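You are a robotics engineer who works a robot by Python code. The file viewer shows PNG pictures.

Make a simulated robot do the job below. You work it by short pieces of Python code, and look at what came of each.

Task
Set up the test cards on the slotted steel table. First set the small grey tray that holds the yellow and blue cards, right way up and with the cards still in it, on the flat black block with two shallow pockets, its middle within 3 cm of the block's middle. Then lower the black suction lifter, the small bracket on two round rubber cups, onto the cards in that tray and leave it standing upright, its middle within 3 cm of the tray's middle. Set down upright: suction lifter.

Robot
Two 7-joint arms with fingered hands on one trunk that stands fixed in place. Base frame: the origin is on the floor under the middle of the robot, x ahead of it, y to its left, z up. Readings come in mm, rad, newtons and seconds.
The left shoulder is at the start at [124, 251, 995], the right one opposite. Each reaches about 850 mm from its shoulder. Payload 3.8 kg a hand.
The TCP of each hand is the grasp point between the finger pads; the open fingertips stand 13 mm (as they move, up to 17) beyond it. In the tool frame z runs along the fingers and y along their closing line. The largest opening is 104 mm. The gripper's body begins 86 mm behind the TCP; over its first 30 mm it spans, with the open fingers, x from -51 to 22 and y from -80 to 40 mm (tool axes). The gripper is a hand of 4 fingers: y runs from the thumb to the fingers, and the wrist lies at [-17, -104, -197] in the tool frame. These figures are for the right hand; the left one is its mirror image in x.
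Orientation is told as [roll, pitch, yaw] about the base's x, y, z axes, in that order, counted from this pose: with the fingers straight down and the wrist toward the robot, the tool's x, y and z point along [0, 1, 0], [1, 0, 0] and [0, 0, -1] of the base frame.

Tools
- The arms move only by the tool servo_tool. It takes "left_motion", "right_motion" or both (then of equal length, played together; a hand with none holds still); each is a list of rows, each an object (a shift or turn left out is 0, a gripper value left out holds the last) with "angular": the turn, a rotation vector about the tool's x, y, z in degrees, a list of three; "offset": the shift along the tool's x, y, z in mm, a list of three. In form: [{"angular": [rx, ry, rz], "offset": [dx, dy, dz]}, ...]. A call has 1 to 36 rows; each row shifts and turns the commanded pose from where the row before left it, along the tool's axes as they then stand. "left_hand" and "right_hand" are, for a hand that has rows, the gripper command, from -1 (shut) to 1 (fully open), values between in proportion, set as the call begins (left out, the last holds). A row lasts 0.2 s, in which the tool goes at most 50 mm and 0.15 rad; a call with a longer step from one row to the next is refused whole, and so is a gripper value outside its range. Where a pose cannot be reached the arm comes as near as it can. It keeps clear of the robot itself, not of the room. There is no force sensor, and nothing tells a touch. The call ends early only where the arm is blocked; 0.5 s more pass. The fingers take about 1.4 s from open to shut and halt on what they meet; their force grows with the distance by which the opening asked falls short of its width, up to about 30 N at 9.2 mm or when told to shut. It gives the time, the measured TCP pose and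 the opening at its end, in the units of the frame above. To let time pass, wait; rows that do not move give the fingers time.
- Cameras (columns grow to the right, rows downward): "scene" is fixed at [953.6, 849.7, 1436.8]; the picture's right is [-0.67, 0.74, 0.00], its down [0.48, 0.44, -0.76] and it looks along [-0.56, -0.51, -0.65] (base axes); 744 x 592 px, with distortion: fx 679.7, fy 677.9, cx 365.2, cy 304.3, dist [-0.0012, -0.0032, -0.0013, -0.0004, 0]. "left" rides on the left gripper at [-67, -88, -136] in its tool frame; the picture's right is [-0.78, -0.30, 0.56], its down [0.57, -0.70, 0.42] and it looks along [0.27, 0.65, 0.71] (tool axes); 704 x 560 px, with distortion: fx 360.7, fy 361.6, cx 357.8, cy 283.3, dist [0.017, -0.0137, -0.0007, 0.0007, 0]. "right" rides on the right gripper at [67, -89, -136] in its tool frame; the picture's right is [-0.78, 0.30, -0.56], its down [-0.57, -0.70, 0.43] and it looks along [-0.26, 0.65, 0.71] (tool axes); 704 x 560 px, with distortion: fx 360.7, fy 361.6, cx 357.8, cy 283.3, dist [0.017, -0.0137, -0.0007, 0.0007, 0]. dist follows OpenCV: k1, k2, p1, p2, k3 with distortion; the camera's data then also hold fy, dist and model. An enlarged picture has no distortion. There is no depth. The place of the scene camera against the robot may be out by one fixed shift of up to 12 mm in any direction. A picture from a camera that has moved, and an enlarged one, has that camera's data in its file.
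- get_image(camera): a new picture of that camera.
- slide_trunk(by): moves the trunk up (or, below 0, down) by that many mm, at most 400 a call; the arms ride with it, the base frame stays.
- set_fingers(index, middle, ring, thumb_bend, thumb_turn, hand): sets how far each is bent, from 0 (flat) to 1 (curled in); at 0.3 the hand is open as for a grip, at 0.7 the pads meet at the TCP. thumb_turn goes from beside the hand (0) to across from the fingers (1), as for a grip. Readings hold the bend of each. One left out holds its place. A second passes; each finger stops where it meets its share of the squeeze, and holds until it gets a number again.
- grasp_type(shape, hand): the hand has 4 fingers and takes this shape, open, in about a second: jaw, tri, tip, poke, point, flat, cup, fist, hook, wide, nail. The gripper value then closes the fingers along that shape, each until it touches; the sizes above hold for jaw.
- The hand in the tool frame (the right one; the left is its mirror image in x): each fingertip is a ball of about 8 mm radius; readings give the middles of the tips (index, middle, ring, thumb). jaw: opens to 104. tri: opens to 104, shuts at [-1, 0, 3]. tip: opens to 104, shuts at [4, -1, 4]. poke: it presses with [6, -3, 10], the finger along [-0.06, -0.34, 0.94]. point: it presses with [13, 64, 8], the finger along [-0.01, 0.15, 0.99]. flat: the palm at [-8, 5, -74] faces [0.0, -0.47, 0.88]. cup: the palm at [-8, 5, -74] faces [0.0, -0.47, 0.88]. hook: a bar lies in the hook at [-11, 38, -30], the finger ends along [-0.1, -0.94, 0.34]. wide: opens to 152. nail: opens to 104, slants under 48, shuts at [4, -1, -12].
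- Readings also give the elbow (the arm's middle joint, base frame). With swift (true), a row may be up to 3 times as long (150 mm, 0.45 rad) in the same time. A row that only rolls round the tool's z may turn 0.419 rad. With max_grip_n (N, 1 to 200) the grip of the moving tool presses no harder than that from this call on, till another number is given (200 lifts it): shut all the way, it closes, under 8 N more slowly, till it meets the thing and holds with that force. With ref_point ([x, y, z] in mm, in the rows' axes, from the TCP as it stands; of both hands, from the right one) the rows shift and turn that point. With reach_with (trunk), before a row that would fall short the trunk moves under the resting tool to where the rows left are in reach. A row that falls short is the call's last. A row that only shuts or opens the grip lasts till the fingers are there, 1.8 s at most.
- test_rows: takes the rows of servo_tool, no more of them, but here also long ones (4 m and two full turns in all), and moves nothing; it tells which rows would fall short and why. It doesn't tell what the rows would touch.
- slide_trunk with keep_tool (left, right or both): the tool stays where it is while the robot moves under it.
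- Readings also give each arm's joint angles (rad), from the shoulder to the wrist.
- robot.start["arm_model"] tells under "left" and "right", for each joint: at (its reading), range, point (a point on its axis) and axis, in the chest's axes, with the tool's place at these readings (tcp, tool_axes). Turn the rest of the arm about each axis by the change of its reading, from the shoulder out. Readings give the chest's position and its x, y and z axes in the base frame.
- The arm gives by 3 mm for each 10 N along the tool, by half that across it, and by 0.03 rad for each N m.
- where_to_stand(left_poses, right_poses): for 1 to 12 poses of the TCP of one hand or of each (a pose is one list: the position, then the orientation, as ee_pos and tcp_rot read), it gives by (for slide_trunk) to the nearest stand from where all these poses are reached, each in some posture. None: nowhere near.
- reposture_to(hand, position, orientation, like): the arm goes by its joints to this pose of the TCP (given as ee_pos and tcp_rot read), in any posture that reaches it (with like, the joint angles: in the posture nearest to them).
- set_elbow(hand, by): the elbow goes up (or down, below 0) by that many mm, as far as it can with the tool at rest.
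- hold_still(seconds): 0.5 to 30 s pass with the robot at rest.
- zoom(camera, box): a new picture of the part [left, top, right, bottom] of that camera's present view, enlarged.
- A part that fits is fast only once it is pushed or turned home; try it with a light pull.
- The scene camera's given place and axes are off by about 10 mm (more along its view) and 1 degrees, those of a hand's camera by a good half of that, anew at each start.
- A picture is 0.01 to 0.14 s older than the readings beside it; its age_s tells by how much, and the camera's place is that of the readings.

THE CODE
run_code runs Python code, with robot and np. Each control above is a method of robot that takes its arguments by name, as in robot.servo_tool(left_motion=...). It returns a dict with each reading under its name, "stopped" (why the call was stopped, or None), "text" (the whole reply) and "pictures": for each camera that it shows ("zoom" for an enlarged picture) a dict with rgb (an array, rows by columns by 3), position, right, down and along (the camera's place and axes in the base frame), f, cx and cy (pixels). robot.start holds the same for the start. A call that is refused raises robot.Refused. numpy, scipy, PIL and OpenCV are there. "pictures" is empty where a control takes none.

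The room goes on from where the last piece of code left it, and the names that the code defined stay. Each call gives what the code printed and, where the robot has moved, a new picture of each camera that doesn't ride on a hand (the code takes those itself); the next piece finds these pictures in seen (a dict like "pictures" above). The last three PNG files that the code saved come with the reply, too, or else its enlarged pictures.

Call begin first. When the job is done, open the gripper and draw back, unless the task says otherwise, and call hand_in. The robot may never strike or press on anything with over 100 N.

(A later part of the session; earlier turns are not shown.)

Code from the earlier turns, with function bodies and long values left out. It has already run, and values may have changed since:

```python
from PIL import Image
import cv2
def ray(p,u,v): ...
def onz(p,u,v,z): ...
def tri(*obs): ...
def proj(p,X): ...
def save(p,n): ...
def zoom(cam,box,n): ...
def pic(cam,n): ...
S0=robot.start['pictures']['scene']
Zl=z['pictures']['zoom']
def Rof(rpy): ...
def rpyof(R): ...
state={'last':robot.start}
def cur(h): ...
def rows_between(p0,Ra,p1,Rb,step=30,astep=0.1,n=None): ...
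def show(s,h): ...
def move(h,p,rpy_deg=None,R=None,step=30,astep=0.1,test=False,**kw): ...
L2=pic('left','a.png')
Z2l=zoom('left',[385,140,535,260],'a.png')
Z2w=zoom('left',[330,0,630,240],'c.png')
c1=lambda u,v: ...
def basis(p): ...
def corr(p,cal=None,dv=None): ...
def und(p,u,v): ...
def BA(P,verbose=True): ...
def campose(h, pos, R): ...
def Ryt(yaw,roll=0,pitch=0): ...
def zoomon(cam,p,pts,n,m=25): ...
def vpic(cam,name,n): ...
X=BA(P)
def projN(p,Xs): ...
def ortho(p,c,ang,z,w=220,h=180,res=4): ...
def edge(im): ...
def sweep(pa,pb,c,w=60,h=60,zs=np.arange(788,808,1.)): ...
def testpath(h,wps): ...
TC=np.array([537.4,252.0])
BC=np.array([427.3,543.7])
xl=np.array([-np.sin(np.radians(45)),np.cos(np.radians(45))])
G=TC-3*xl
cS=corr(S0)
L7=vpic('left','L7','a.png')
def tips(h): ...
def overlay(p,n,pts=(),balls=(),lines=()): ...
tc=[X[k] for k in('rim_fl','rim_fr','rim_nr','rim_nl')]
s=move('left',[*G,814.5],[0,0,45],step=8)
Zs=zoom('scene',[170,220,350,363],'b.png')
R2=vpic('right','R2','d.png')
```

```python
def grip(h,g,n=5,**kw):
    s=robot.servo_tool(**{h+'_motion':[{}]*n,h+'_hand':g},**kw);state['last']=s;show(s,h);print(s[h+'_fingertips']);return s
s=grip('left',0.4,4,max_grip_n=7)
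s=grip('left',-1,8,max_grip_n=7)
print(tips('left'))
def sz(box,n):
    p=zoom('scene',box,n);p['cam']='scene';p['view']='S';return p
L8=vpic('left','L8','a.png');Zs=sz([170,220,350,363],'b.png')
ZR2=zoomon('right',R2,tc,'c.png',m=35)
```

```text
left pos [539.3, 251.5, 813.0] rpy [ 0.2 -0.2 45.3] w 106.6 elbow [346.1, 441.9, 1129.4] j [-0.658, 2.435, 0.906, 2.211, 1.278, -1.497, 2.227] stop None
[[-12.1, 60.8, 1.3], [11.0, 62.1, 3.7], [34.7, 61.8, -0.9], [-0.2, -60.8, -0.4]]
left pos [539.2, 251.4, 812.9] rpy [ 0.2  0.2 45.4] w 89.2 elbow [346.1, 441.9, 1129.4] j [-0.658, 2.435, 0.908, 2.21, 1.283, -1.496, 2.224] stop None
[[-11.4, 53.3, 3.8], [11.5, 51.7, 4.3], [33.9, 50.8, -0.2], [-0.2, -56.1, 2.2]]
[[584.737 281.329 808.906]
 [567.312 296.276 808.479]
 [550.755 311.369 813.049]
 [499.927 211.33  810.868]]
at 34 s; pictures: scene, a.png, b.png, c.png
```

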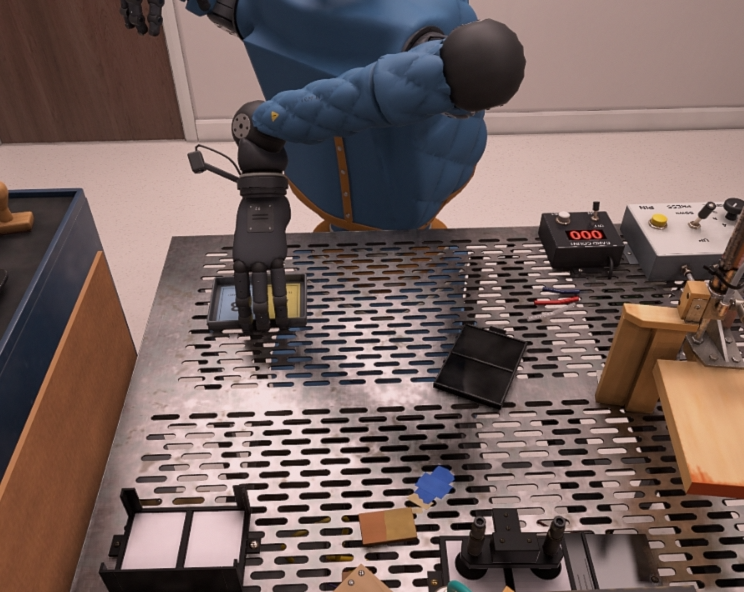

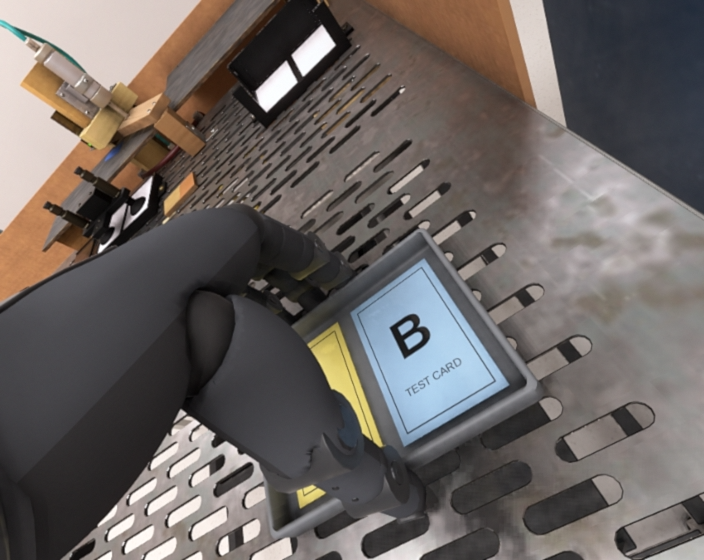

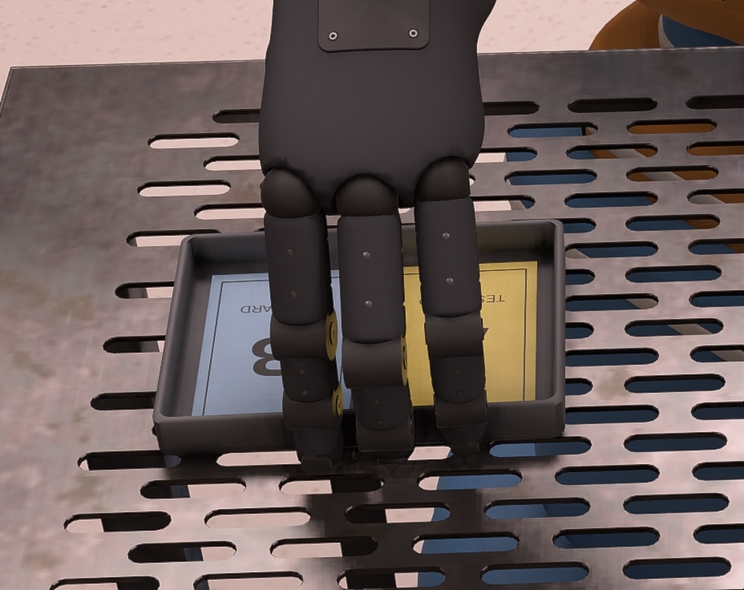

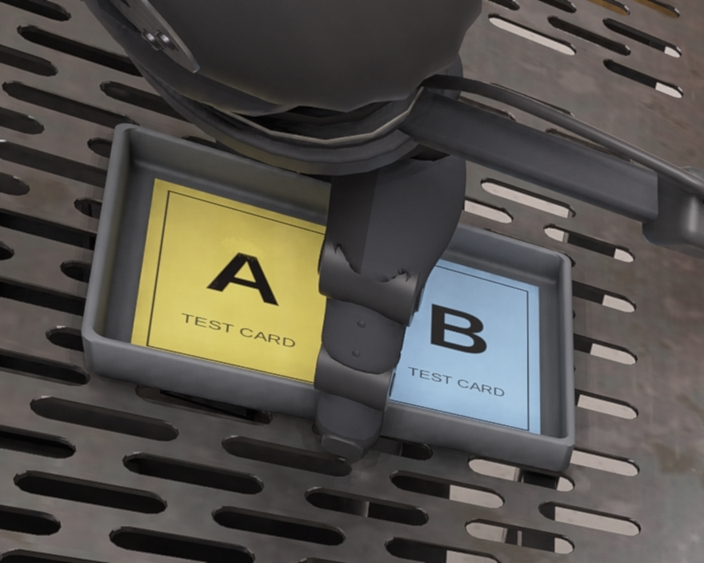

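```python
p,R=cur('left');Pg,Rg=p.copy(),R.copy()
s=robot.servo_tool(left_motion=[{'offset':[0,0,-4]}]*5,max_grip_n=10);state['last']=s;show(s,'left');print(s['left_fingertips'])
L9=vpic('left','L9','a.png');Zs=sz([170,220,350,363],'b.png')
ZR2=zoomon('right',R2,tc,'c.png',m=35)
```

```text
left pos [540.3, 252.0, 831.9] rpy [-0.1 -0.1 45.3] w 90.3 elbow [339.4, 443.6, 1135.7] j [-0.641, 2.421, 0.944, 2.203, 1.314, -1.524, 2.187] stop None
[[-11.4, 52.9, 4.8], [11.1, 50.5, 3.6], [33.9, 50.8, -0.2], [-0.2, -56.1, 2.2]]
at 35 s; pictures: scene, a.png, b.png, c.png
```

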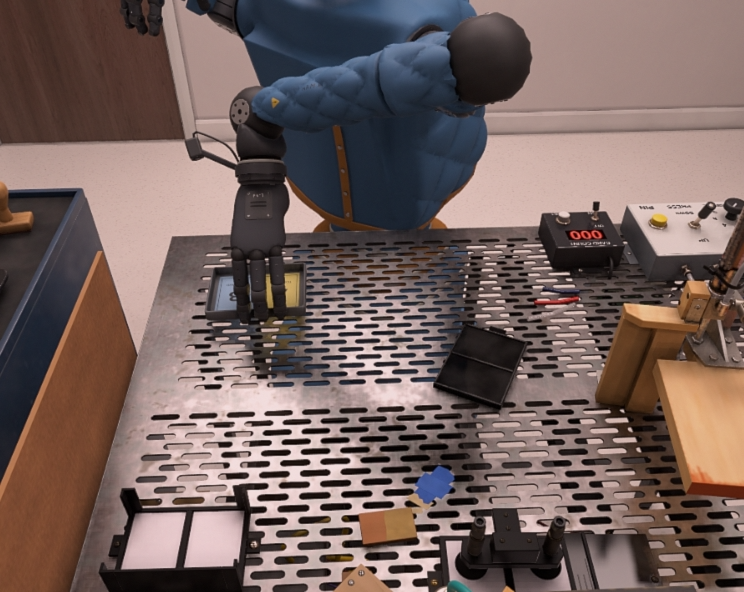

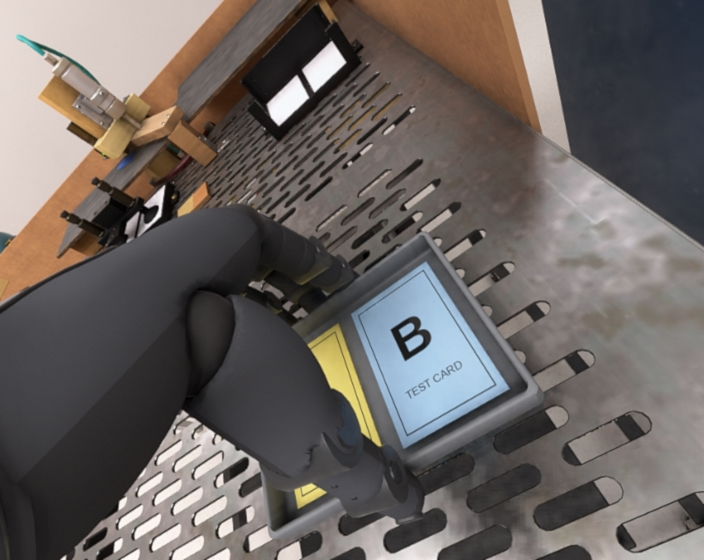

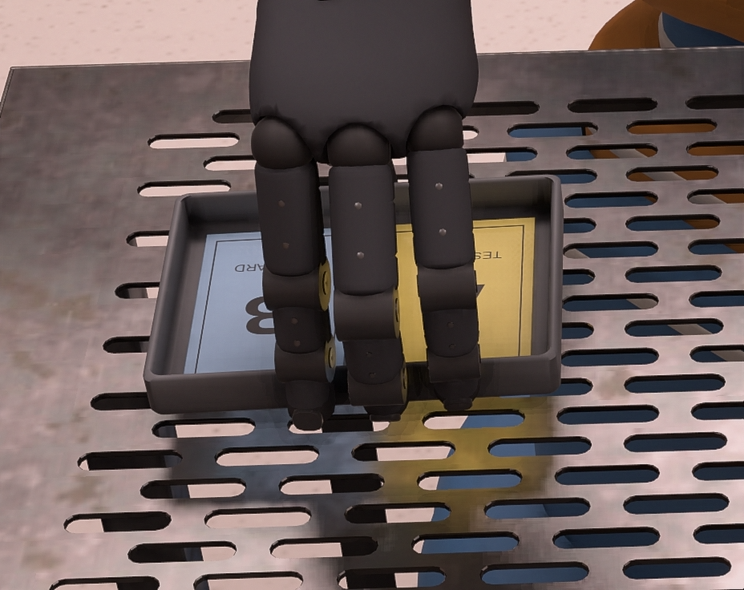

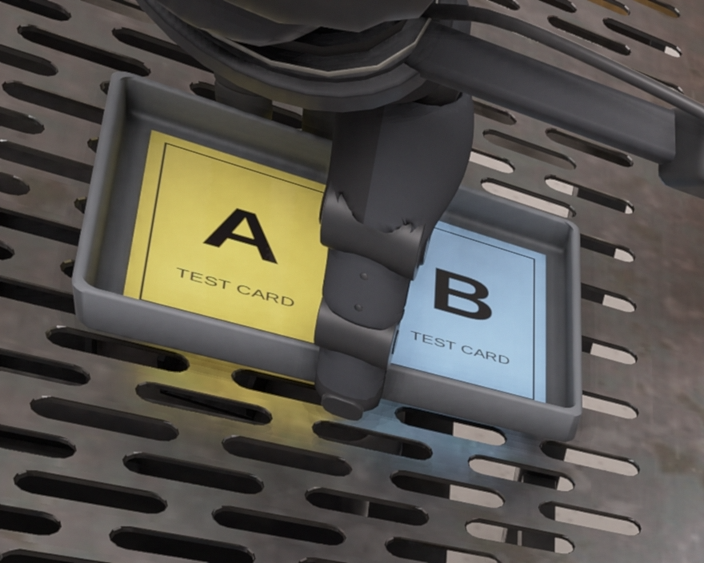

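```python
def ctri(*o): return tri(*[(corr(p),u,v) for p,u,v in o])
o=dict(fl=[(Zs,555,358),(ZR2,118,77)],fr=[(Zs,150,376),(ZR2,575,223),(L9,425,236)],nr=[(Zs,181,198),(ZR2,576,411),(L9,541,392)],nl=[(Zs,556,178),(ZR2,81,284),(L9,273,534)])
C={k:ctri(*v) for k,v in o.items()};print(C)
p,R=cur('left');cen=np.mean([C[k][0] for k in C],0);off=R.T@(cen-p);print(cen,off)
e=C['fl'][0]+C['nl'][0]-C['fr'][0]-C['nr'][0];yawt=np.degrees(np.arctan2(e[1],e[0]))-90;print(yawt)
eb=X['blk1']+X['blk4']-X['blk2']-X['blk3'];yb=np.degrees(np.arctan2(eb[1],eb[0]))+90;print(yb)
yawP=yb-(yawt-45.3);Rp=Ryt(yawP)
Pp=np.array([*BC,0])-Rp@off;Pp[2]=865;print(yawP,Pp)
s=move('left',[p[0],p[1],865],step=8)
s=move('left',Pp,R=Rp,step=12,astep=0.05)
L10=vpic('left','L10','a.png');Zs=sz([380,260,600,435],'b.png')
```

```text
{'fl': (array([523.484, 328.984, 831.885]), [0.2, 0.2]), 'fr': (array([614.171, 240.32 , 830.046]), [0.4, 0.8, 0.4]), 'nr': (array([550.959, 174.67 , 829.043]), [0.4, 0.6, 0.7]), 'nl': (array([461.112, 264.122, 833.419]), [0.2, 0.6, 0.5])}
[537.432 252.024 831.098] [ 2.055 -2.003  0.798]
45.38634907366631
107.32479066347071
107.2384415898044 [428.67  546.222 865.   ]
left pos [538.8, 253.0, 865.9] rpy [-0.1 -0.1 45.3] w 90.3 elbow [328.0, 447.5, 1149.5] j [-0.569, 2.41, 0.972, 2.183, 1.393, -1.55, 2.122] stop None
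left pos [428.3, 545.9, 864.2] rpy [  0.4  -0.2 107.4] w 88.2 elbow [167.8, 537.2, 1142.2] j [0.178, 2.053, 0.009, 2.042, 1.499, -1.728, 2.347] stop None
at 42 s; pictures: scene, a.png, b.png
```

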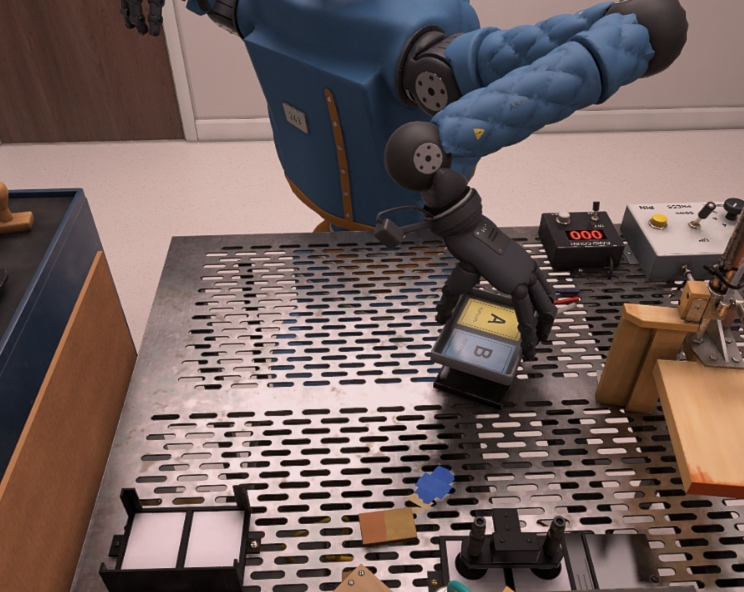

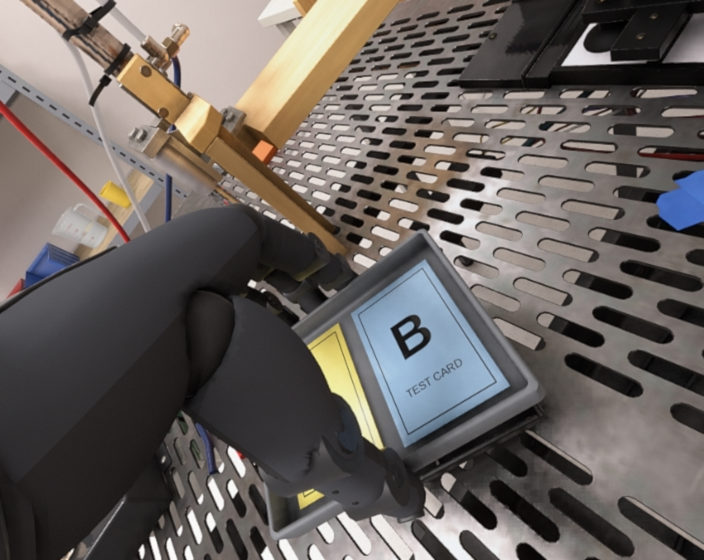

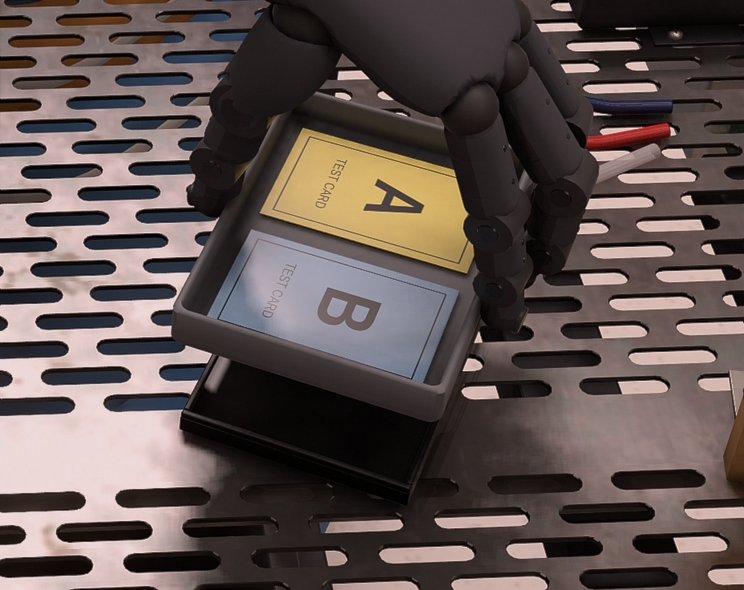

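```python
s=move('left',[Pp[0],Pp[1],828],R=Rp,step=6)
L10=vpic('left','L10','a.png');Zs=sz([400,290,580,433],'b.png')
blk=[X[k] for k in('blk1','blk2','blk3','blk4')]
overlay(Zs,'b.png',blk)
```

```text
left pos [430.0, 544.7, 828.6] rpy [  0.    0.2 107.4] w 88.2 elbow [174.7, 538.5, 1126.4] j [0.105, 2.016, -0.003, 2.059, 1.435, -1.674, 2.409] stop None
at 44 s; pictures: scene, a.png, b.png
```

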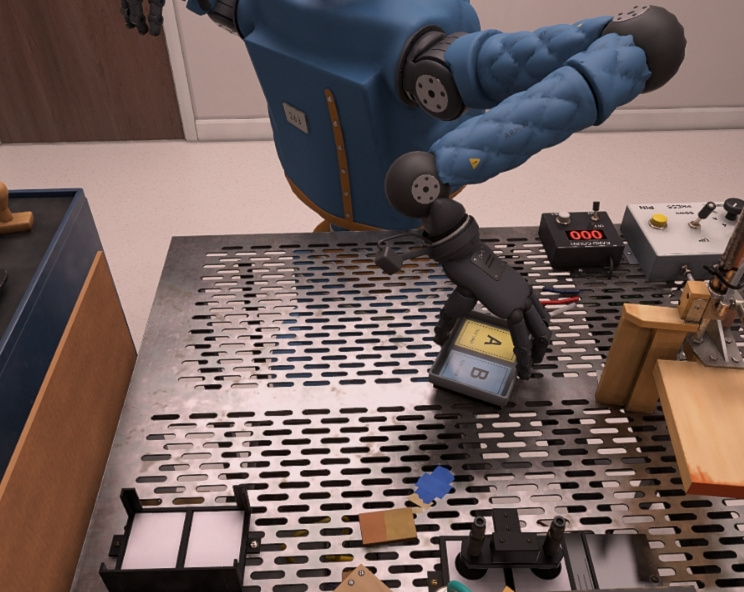

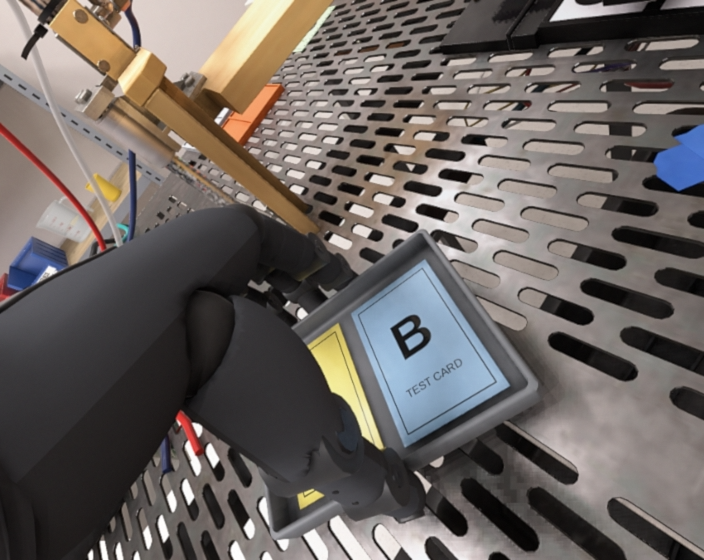

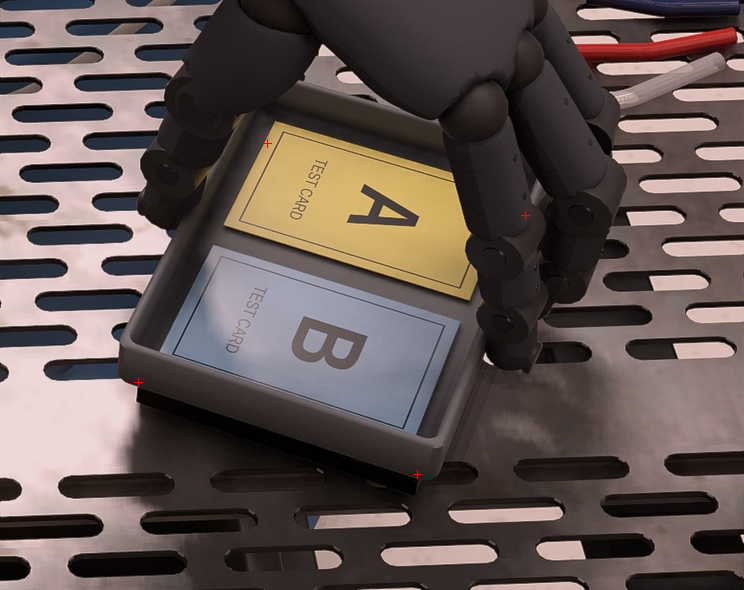

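```python
s=move('left',[Pp[0],Pp[1],821.5],R=Rp,step=2)
L11=vpic('left','L11','a.png');Zs=sz([400,290,580,433],'b.png')
print(s['left_fingertips'])
```

```text
left pos [427.8, 548.1, 823.9] rpy [  0.    0.2 107.4] w 88.2 elbow [178.2, 543.3, 1122.6] j [0.098, 2.005, -0.012, 2.063, 1.421, -1.667, 2.416] stop None
[[-12.5, 51.8, 5.1], [11.1, 50.5, 3.6], [33.9, 50.8, -0.2], [-0.3, -56.6, 1.9]]
at 45 s; pictures: scene, a.png, b.png
```

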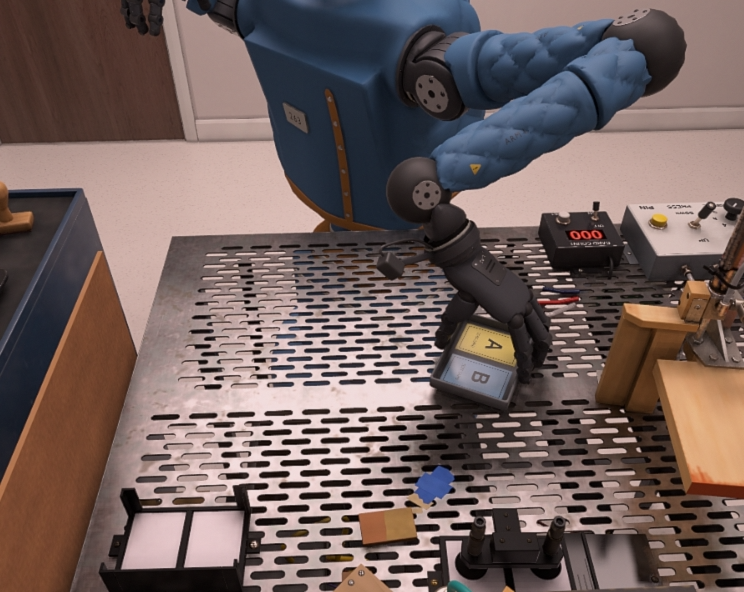

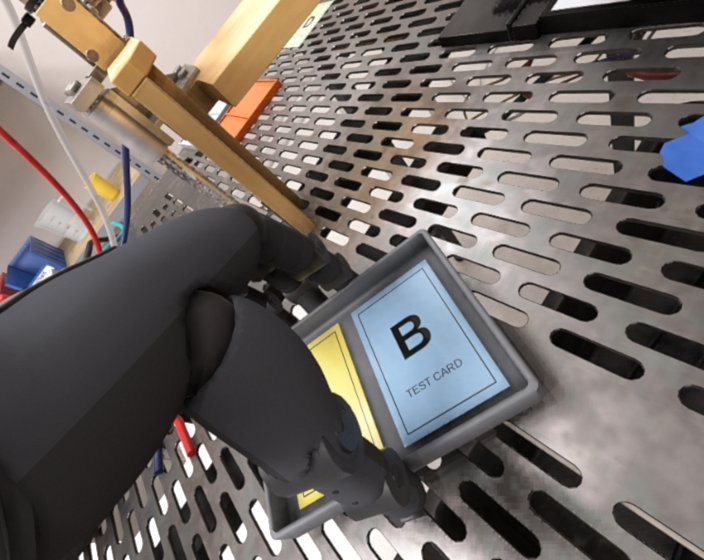

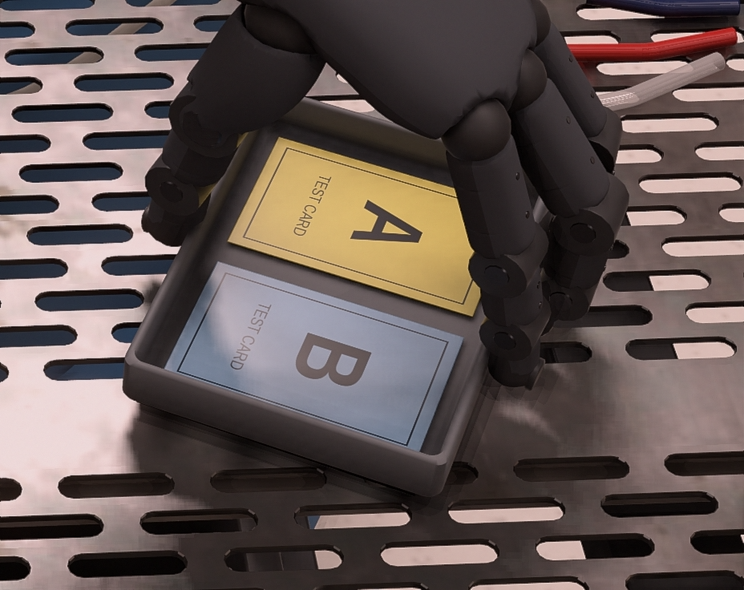

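```python
def rel(h,d,n=1,**kw):
    p,R=cur(h);o=R.T@np.array(d,float)/n
    s=robot.servo_tool(**{h+'_motion':[{'offset':[float(x) for x in o]}]*n},**kw);state['last']=s;show(s,h);return s
s=rel('left',[0,0,-3],3)
L12=vpic('left','L12','a.png');Zs2=sz([400,290,580,433],'b.png')
print(s['left_fingertips'])
def shift(a,b,box):
    g=lambda p:cv2.cvtColor(p['rgb'],cv2.COLOR_RGB2GRAY).astype('f4')[box[1]:box[3],box[0]:box[2]]
    A,B=g(a),g(b);w=cv2.createHanningWindow(A.shape[::-1],cv2.CV_32F)
    return np.round(cv2.phaseCorrelate(A,B,w)[0],2)
print('card in scene',shift(Zs,Zs2,[210,290,430,430]),'hand in scene',shift(Zs,Zs2,[440,80,620,280]),'card in hand cam',shift(L11,L12,[370,290,490,420]))
```

```text
left pos [429.0, 546.5, 822.9] rpy [ -0.1  -0.2 107.2] w 88.0 elbow [176.8, 547.9, 1122.0] j [0.101, 2.004, -0.021, 2.065, 1.41, -1.663, 2.412] stop None
[[-12.5, 51.8, 5.1], [11.1, 50.5, 3.6], [33.9, 50.8, -0.2], [-0.8, -55.8, 2.0]]
card in scene [4.43 1.92] hand in scene [3.79 2.66] card in hand cam [-0.23  0.45]
at 46 s; pictures: scene, a.png, b.png
```

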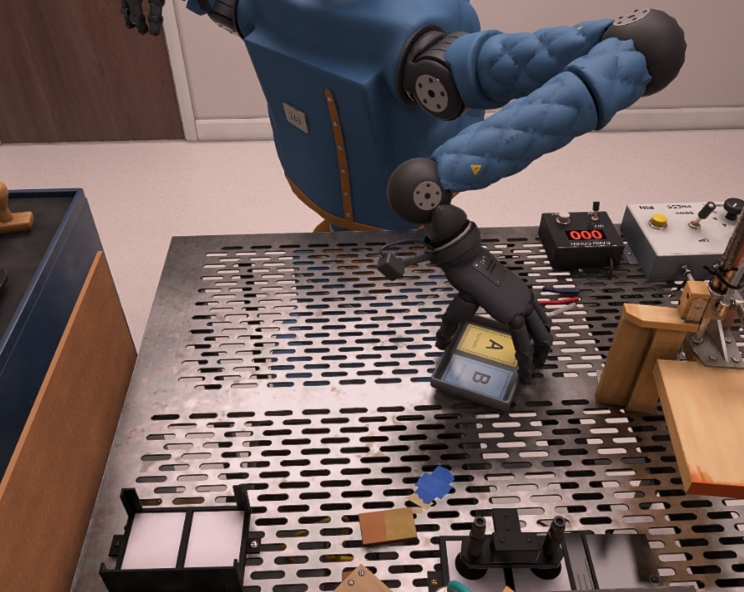

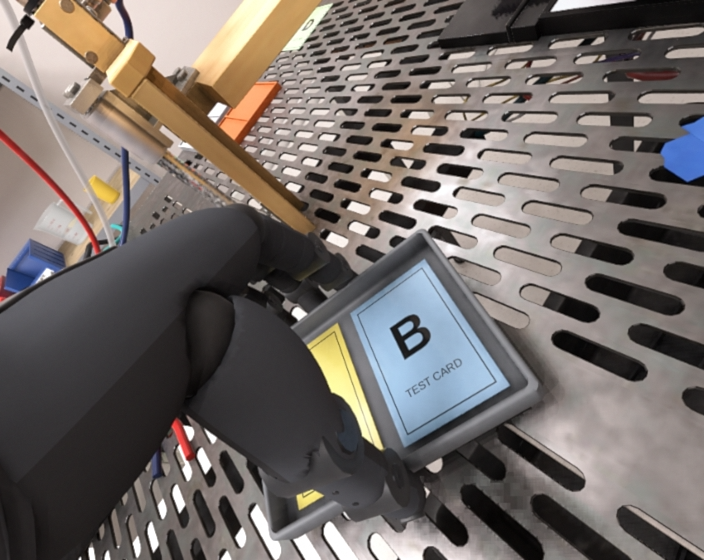

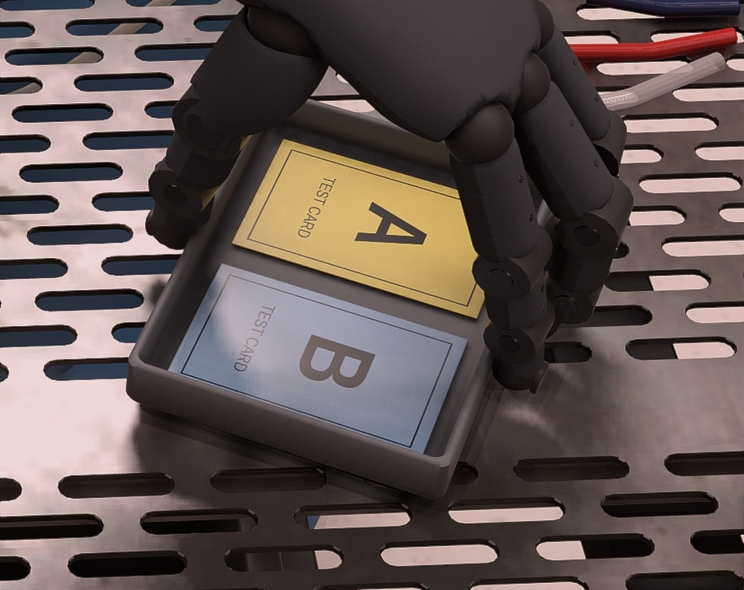

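```python
s=rel('left',[0,0,-2.5],3)
L13=vpic('left','L13','a.png');Zs3=sz([400,290,580,433],'b.png')
print(s['left_fingertips'])
print('card in scene',shift(Zs2,Zs3,[210,290,430,430]),'hand in scene',shift(Zs2,Zs3,[440,80,620,280]),'card in hand cam',shift(L12,L13,[370,290,490,420]))
```

```text
left pos [429.5, 546.2, 822.6] rpy [ -0.2  -0.3 107.3] w 87.9 elbow [180.2, 542.7, 1119.0] j [0.091, 2.005, -0.012, 2.061, 1.41, -1.663, 2.414] stop None
[[-12.5, 51.8, 5.1], [11.1, 50.5, 3.6], [33.9, 50.8, -0.2], [-0.6, -55.5, 2.0]]
card in scene [-0.43  0.02] hand in scene [-1.63  0.38] card in hand cam [-0.81  0.35]
at 47 s; pictures: scene, a.png, b.png
```

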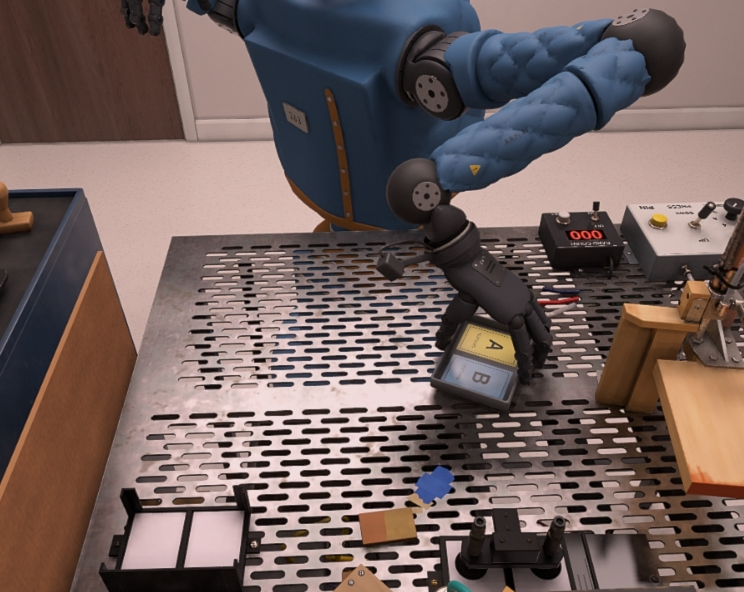

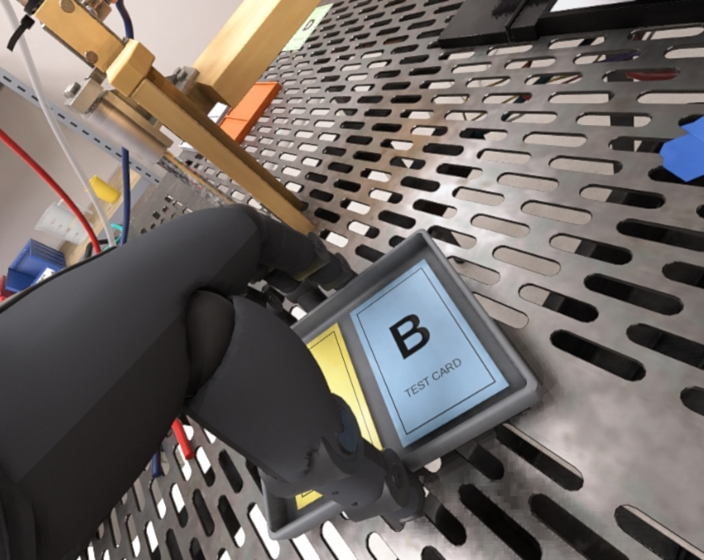

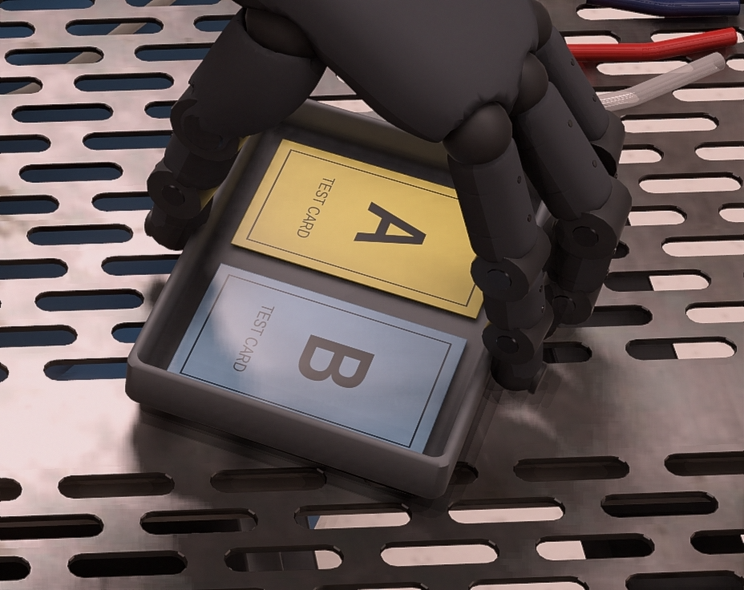

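```python
s=rel('left',[0,0,2],2)
s=grip('left',0.6,7)
p,R=cur('left')
s=move('left',[p[0],p[1],870],step=10)
s=move('left',[p[0],p[1],950],step=20)
L14=vpic('left','L14','a.png');Zs4=sz([400,290,580,433],'b.png');overlay(Zs4,'b.png',blk)
```

```text
left pos [429.9, 547.3, 821.8] rpy [ -0.2  -0.1 107.1] w 87.9 elbow [180.2, 542.7, 1119.0] j [0.093, 2.005, -0.012, 2.063, 1.414, -1.663, 2.414] stop None
left pos [429.8, 547.2, 819.0] rpy [ -0.1   0.  107.1] w 121.5 elbow [181.8, 544.9, 1121.0] j [0.087, 2.004, -0.01, 2.063, 1.41, -1.66, 2.417] stop None
[[-12.8, 68.6, -3.0], [10.6, 67.4, -0.7], [35.4, 68.4, -5.8], [-0.8, -69.6, -4.4]]
left pos [428.1, 546.1, 871.1] rpy [ -0.2   0.  107.1] w 121.5 elbow [165.2, 538.4, 1140.3] j [0.211, 2.047, 0.0, 2.047, 1.496, -1.738, 2.337] stop None
left pos [429.3, 548.8, 951.2] rpy [ -0.1  -0.1 107.1] w 121.5 elbow [150.0, 501.9, 1196.2] j [0.304, 2.253, -0.016, 1.941, 1.684, -1.714, 2.175] stop None
at 53 s; pictures: scene, a.png, b.png
```

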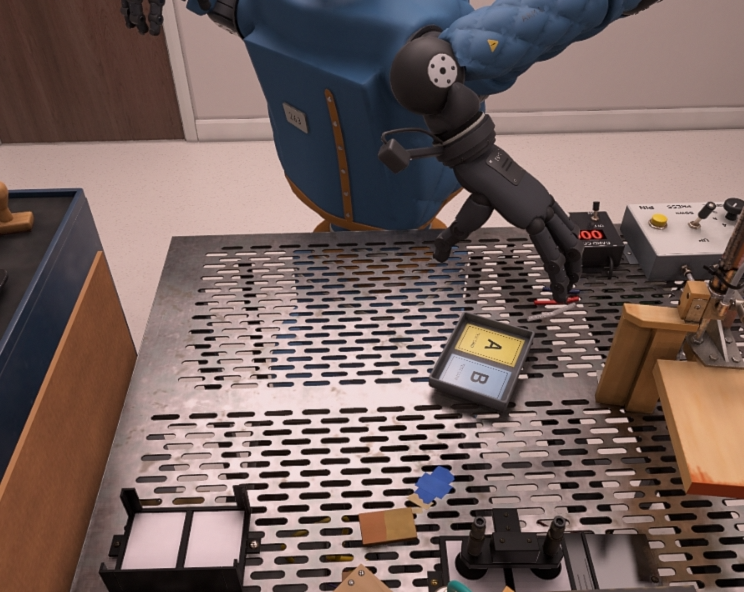

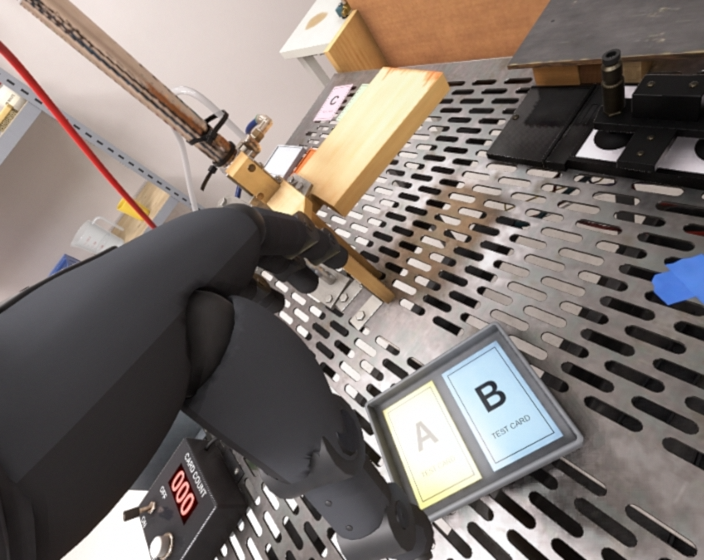

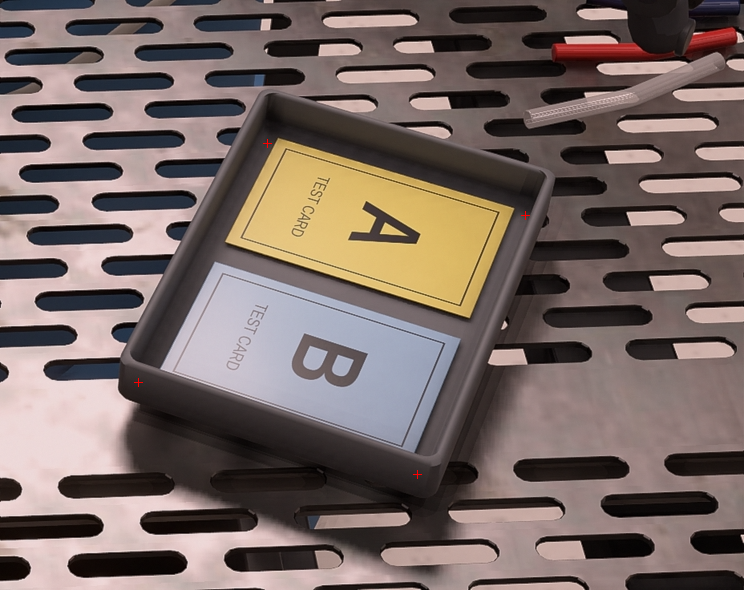

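```python
o=dict(fl=[(Zs4,549,174),(L14,366,404)],fr=[(Zs4,439,461),(L14,496,326)],nr=[(Zs4,125,358),(L14,580,440)],nl=[(Zs4,265,93),(L14,430,516)],
 Yfr=[(Zs4,469,318),(L14,432,380)],Ynr=[(Zs4,225,242),(L14,482,478)],Bfl=[(Zs4,460,338),(L14,442,374)],Bnl=[(Zs4,215,262),(L14,493,472)])
C={k:ctri(*v) for k,v in o.items()}
for k in C: print(k,C[k])
TC2=np.mean([C[k][0] for k in('fl','fr','nr','nl')],0);print(TC2,BC)
s=move('left',[520,560,960],[0,0,70])
s=robot.grasp_type(shape='tri',hand='left');state['last']=s;print(s['left_fingertips'])
for g in (0.2,-0.1,-0.3,-0.6,0.0): s=grip('left',g,6)
L15=vpic('left','L15','a.png')
lp=[X[k] for k in('postR','postL','tabs1','brass')]
Z15=zoomon('left',L15,lp,'b.png',m=50)
```

```text
fl (array([353.992, 568.796, 823.675]), [0.2, 0.2])
fr (array([471.974, 606.185, 819.67 ]), [1.5, 1.5])
nr (array([500.676, 519.353, 821.116]), [0.0, 0.0])
nl (array([400.328, 488.94 , 837.246]), [3.6, 3.6])
Yfr (array([411.21 , 579.247, 811.328]), [0.0, 0.0])
Ynr (array([433.722, 506.104, 809.862]), [0.0, 0.0])
Bfl (array([420.609, 581.965, 811.941]), [0.2, 0.2])
Bnl (array([442.018, 508.821, 809.283]), [0.2, 0.2])
[431.743 545.818 825.427] [427.3 543.7]
left pos [521.3, 555.4, 957.9] rpy [-0.1 -0.5 69.8] w 121.5 elbow [171.2, 516.5, 1180.9] j [0.192, 2.173, 0.124, 1.805, 1.496, -1.419, 1.58] stop None
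[[-11.8, 59.7, 1.6], [10.6, 60.4, 3.6], [29.8, -7.8, -51.7], [-0.2, -60.5, 0.9]]
left pos [521.3, 555.5, 957.7] rpy [-0.1 -0.5 69.8] w 62.4 elbow [171.5, 512.3, 1177.2] j [0.192, 2.173, 0.124, 1.805, 1.496, -1.419, 1.58] stop None
[[-10.3, 37.7, 3.4], [11.5, 38.7, 3.9], [30.2, -6.2, -53.5], [0.3, -39.0, 2.9]]
left pos [521.3, 555.5, 957.8] rpy [-0.1 -0.5 69.8] w 46.0 elbow [171.5, 512.3, 1177.2] j [0.192, 2.173, 0.124, 1.805, 1.496, -1.419, 1.58] stop None
[[-10.2, 31.4, 4.1], [10.6, 31.1, 3.7], [30.2, -6.2, -53.5], [0.4, -32.5, 2.1]]
left pos [521.3, 555.5, 957.8] rpy [-0.1 -0.5 69.8] w 37.0 elbow [171.5, 512.3, 1177.2] j [0.192, 2.173, 0.124, 1.805, 1.496, -1.419, 1.58] stop None
[[-8.4, 26.4, 4.3], [11.4, 26.7, 4.7], [30.2, -6.2, -53.5], [0.2, -27.0, 2.4]]
left pos [521.3, 555.5, 957.8] rpy [-0.1 -0.5 69.8] w 19.2 elbow [171.5, 512.3, 1177.2] j [0.192, 2.173, 0.124, 1.805, 1.496, -1.419, 1.58] stop None
[[-9.1, 18.3, 3.7], [11.1, 18.4, 4.3], [30.2, -6.2, -53.5], [0.4, -20.2, 3.1]]
left pos [521.3, 555.5, 957.8] rpy [-0.1 -0.5 69.8] w 49.1 elbow [171.5, 512.3, 1177.2] j [0.192, 2.173, 0.124, 1.805, 1.496, -1.419, 1.58] stop None
[[-9.3, 33.3, 3.9], [11.0, 34.9, 4.6], [30.2, -6.2, -53.5], [-0.3, -35.5, 3.5]]
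at 66 s; pictures: scene, a.png, b.png
```

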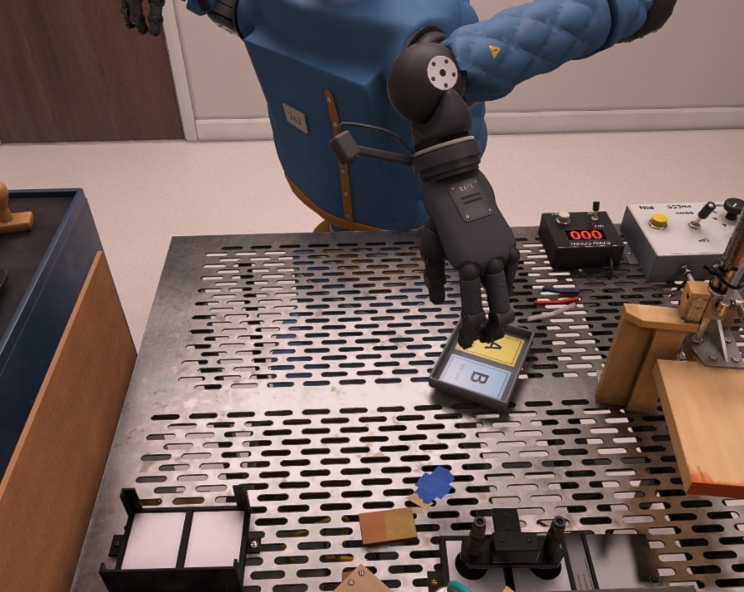

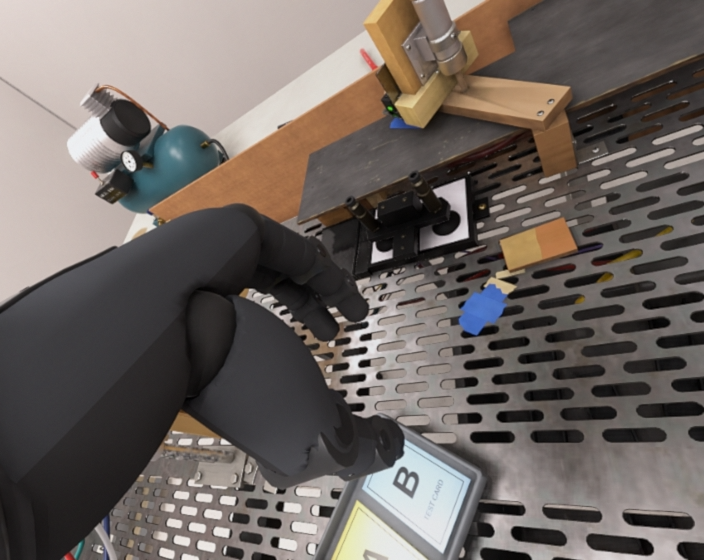

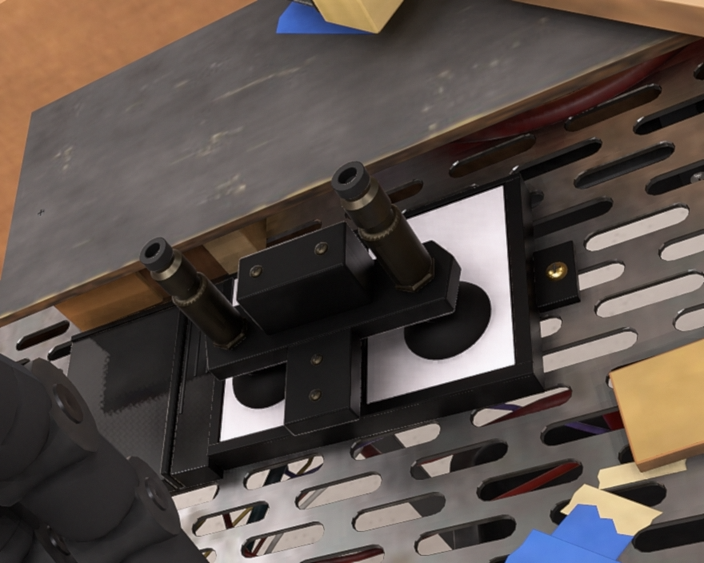

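```python
Z15w=zoom('left',[280,0,600,255],'a.png');Z15w['cam']='left';Z15w['view']='L15'
Zl2=sz([440,495,580,592],'b.png')
o=dict(bfl=[(Z15,240,259),(Z2l,206,268),(Zl,369,430)],bfr=[(Z15,345,222),(Z2l,340,229),(Zl,253,432)],bnr=[(Z15,348,263),(Z2l,344,277),(Zl,245,383)],bnl=[(Z15,238,302),(Z2l,208,320),(Zl,361,383)],
postR=[(Z15,349,178),(Zl,211,353),(Z2l,361,181)],postL=[(Z15,154,252),(Zl,423,352),(Z2l,118,264)],
scrR=[(Z15,321,249),(Zl,271,405),(Z2l,312,261)],scrL=[(Z15,256,271),(Zl,344,405),(Z2l,230,288)],
tabs1=[(Z15,314,395),(Zl,281,336),(Z2l,303,430)],tabs2=[(Z15,316,360),(Zl,287,371),(Z2l,302,391)],
tabR=[(Z15,350,407),(Z2l,347,444),(Zl,246,319)],tabL=[(Z15,284,425),(Z2l,265,465),(Zl,312,318)],
brass=[(Z15,557,270),(Zl,91,515),(Z2l,579,287)],
cardNR=[(Z15,515,363),(Z2l,536,396),(Zl,121,404)],cardFR=[(Z15,503,186),(Z2l,512,187)],cardNL=[(Z15,221,441),(Z2l,166,492)],
deckc=[(L15,298,221),(Z2w,63,500)],deckc2=[(Z15,31,113),(Z2w,73,372)],
)
C={k:ctri(*v) for k,v in o.items()}
for k in C: print(k,C[k])
```

```text
bfl (array([627.093, 738.934, 860.155]), [1.4, 1.5, 0.1])
bfr (array([653.287, 710.578, 858.792]), [0.8, 0.9, 0.4])
bnr (array([640.898, 698.235, 858.968]), [1.0, 0.9, 0.9])
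bnl (array([613.86 , 727.306, 858.87 ]), [1.2, 1.2, 0.6])
postR (array([654.418, 690.856, 886.658]), [0.6, 0.1, 0.6])
postL (array([607.718, 741.513, 887.156]), [0.7, 0.5, 0.9])
scrR (array([641.454, 709.961, 860.007]), [0.7, 0.0, 0.7])
scrL (array([625.174, 727.808, 860.073]), [0.6, 0.4, 0.6])
tabs1 (array([604.368, 692.584, 838.263]), [0.8, 0.2, 0.9])
tabs2 (array([614.506, 701.852, 838.031]), [0.7, 0.3, 0.8])
tabR (array([606.836, 678.85 , 836.97 ]), [0.7, 0.7, 0.6])
tabL (array([590.707, 696.141, 837.234]), [0.9, 1.0, 1.0])
brass (array([688.36 , 674.576, 803.801]), [0.8, 0.7, 0.8])
cardNR (array([651.068, 658.608, 810.981]), [0.4, 0.5, 0.5])
cardFR (array([708.832, 712.58 , 807.831]), [0.8, 0.8])
cardNL (array([576.616, 739.522, 811.311]), [0.8, 0.8])
deckc (array([562.145, 858.449, 844.2  ]), [0.3, 0.3])
deckc2 (array([648.469, 941.259, 846.508]), [1.1, 1.1])
at 66 s; pictures: a.png, b.png
```

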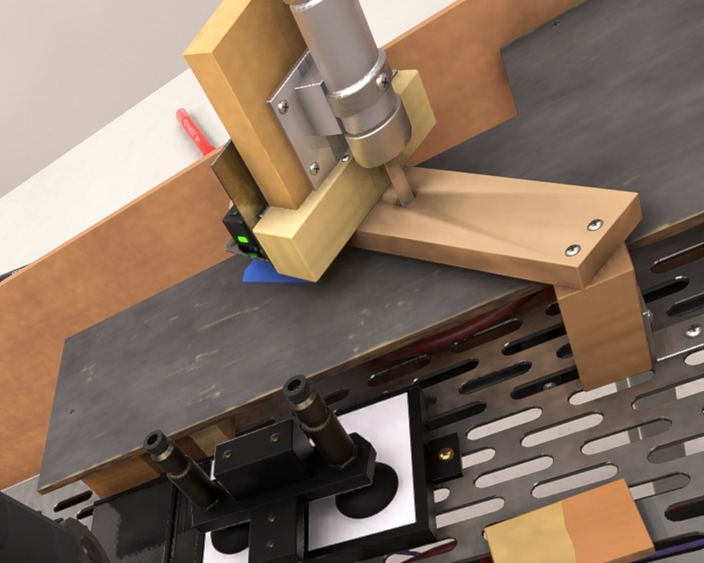

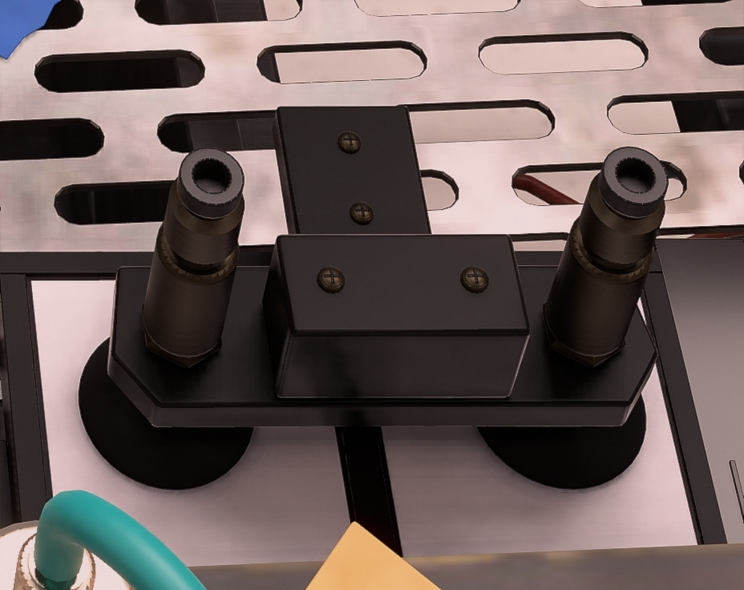

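```python
LB=np.mean([C[k][0] for k in('bfl','bfr','bnr','bnl')],0)
e=C['postL'][0]-C['postR'][0];yawL=np.degrees(np.arctan2(e[1],e[0]))-90;print(LB,yawL)
RL=Ryt(yawL)
def loc(x): d=RL.T@(np.array(x)-LB);return np.round([d[0],d[1],x[2]],1)
for k in C: print(k,loc(C[k][0]))
o2=dict(woodA=[(Z15w,316,282),(Z2w,313,331)],woodB=[(Z15w,286,235),(Z2w,301,298)],uprightTop=[(Z15w,210,58),(Z2w,250,162)],armend=[(Z15w,579,265),(Z2w,530,328)],armend2=[(Z15w,639,193),(Z2w,577,273)],rod=[(Z15w,407,203),(Z2w,390,270)])
for k,v in o2.items(): x,r_=ctri(*v);print(k,loc(x),r_)
print('deck edge',[loc(onz(corr(Z15),u,v,845)) for u,v in[(0,318),(330,175),(690,35)]])
q=corr(Zl2)
print('cups',[loc(onz(q,u,v,811)) for u,v in[(80,398),(167,489),(646,415),(570,487)]])
print('plate',[loc(onz(q,u,v,837)) for u,v in[(118,267),(112,360),(157,405),(630,404),(656,352),(276,398),(513,398)]])
print(tri((corr(Z15),457,309),(corr(Z2l),467,333),(q,118,267)))
```

```text
[633.785 718.763 859.196] 42.67217686774856
bfl [ 19.4   8.8 860.2]
bfr [-19.2   8.8 858.8]
bnr [-19.9  -8.7 859. ]
bnl [ 19.8  -8.9 858.9]
postR [-34.5  -3.7 886.7]
postL [ 34.4  -3.7 887.2]
scrR [-11.7  -0.3 860. ]
scrL [ 12.5  -0.2 860.1]
tabs1 [  0.7 -39.4 838.3]
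tabs2 [  0.6 -25.6 838. ]
tabR [-11.1 -46.9 837. ]
tabL [ 12.6 -47.  837.2]
brass [-69.5  10.2 803.8]
cardNR [-55.9 -28.1 811. ]
cardFR [-55.4  51.  807.8]
cardNL [ 54.  -28.  811.3]
deckc [151.3  42.  844.2]
deckc2 [153.6 161.6 846.5]
woodA [-31.2  88.9 859.7] [0.7, 0.7]
woodB [-40.   59.8 908.1] [0.8, 0.8]
uprightTop [-35.9  98.6 966.3] [1.2, 1.2]
armend [-137.8   38.2  853.9] [0.1, 0.1]
armend2 [-162.2   60.8  856.3] [0.0, 0.0]
rod [-77.9 108.4 863.7] [0.4, 0.4]
deck edge [array([147.9,  37.8, 845. ]), array([ -6.1,  46.1, 845. ]), array([-124. ,   46.1,  845. ])]
cups [array([-48.6,  -5.2, 811. ]), array([-35.1,  11.5, 811. ]), array([ 51.4,  -2.1, 811. ]), array([ 35.2,  11.1, 811. ])]
plate [array([-43.3, -15.8, 837. ]), array([-46.2,   1.5, 837. ]), array([-39.4,   9.7, 837. ]), array([ 41.1,   9.4, 837. ]), array([ 47.6,  -0. , 837. ]), array([-19. ,   8.4, 837. ]), array([ 21.4,   8.3, 837. ])]
(array([650.766, 674.16 , 832.779]), [1.4, 0.7, 1.7])
at 66 s; pictures: none, as the robot has not moved
```

```python
t=move('left',[640,540,950],[0,0,85],test=True)
if 'every row' in t['text']:
    s=move('left',[640,540,950],[0,0,85])
    L16=vpic('left','L16','a.png')
    Z16=zoomon('left',L16,[LB+RL@np.array(v) for v in([60,0,50],[-60,-30,50],[-120,100,-110],[0,100,-110])],'b.png',m=20)
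```

```text
every row is in reach
left fingertips at the last pose, as now bent (base frame): [[652.0, 575.0, 946.0], [631.0, 577.0, 946.0], [609.0, 538.0, 1004.0], [636.0, 508.0, 947.0]]
left pos [641.2, 540.1, 952.3] rpy [ 0.5  0.2 85.3] w 49.0 elbow [313.0, 453.6, 1162.3] j [-0.459, 2.423, 0.548, 1.197, 1.62, -1.522, 1.662] stop None
at 67 s; pictures: scene, a.png, b.png
```

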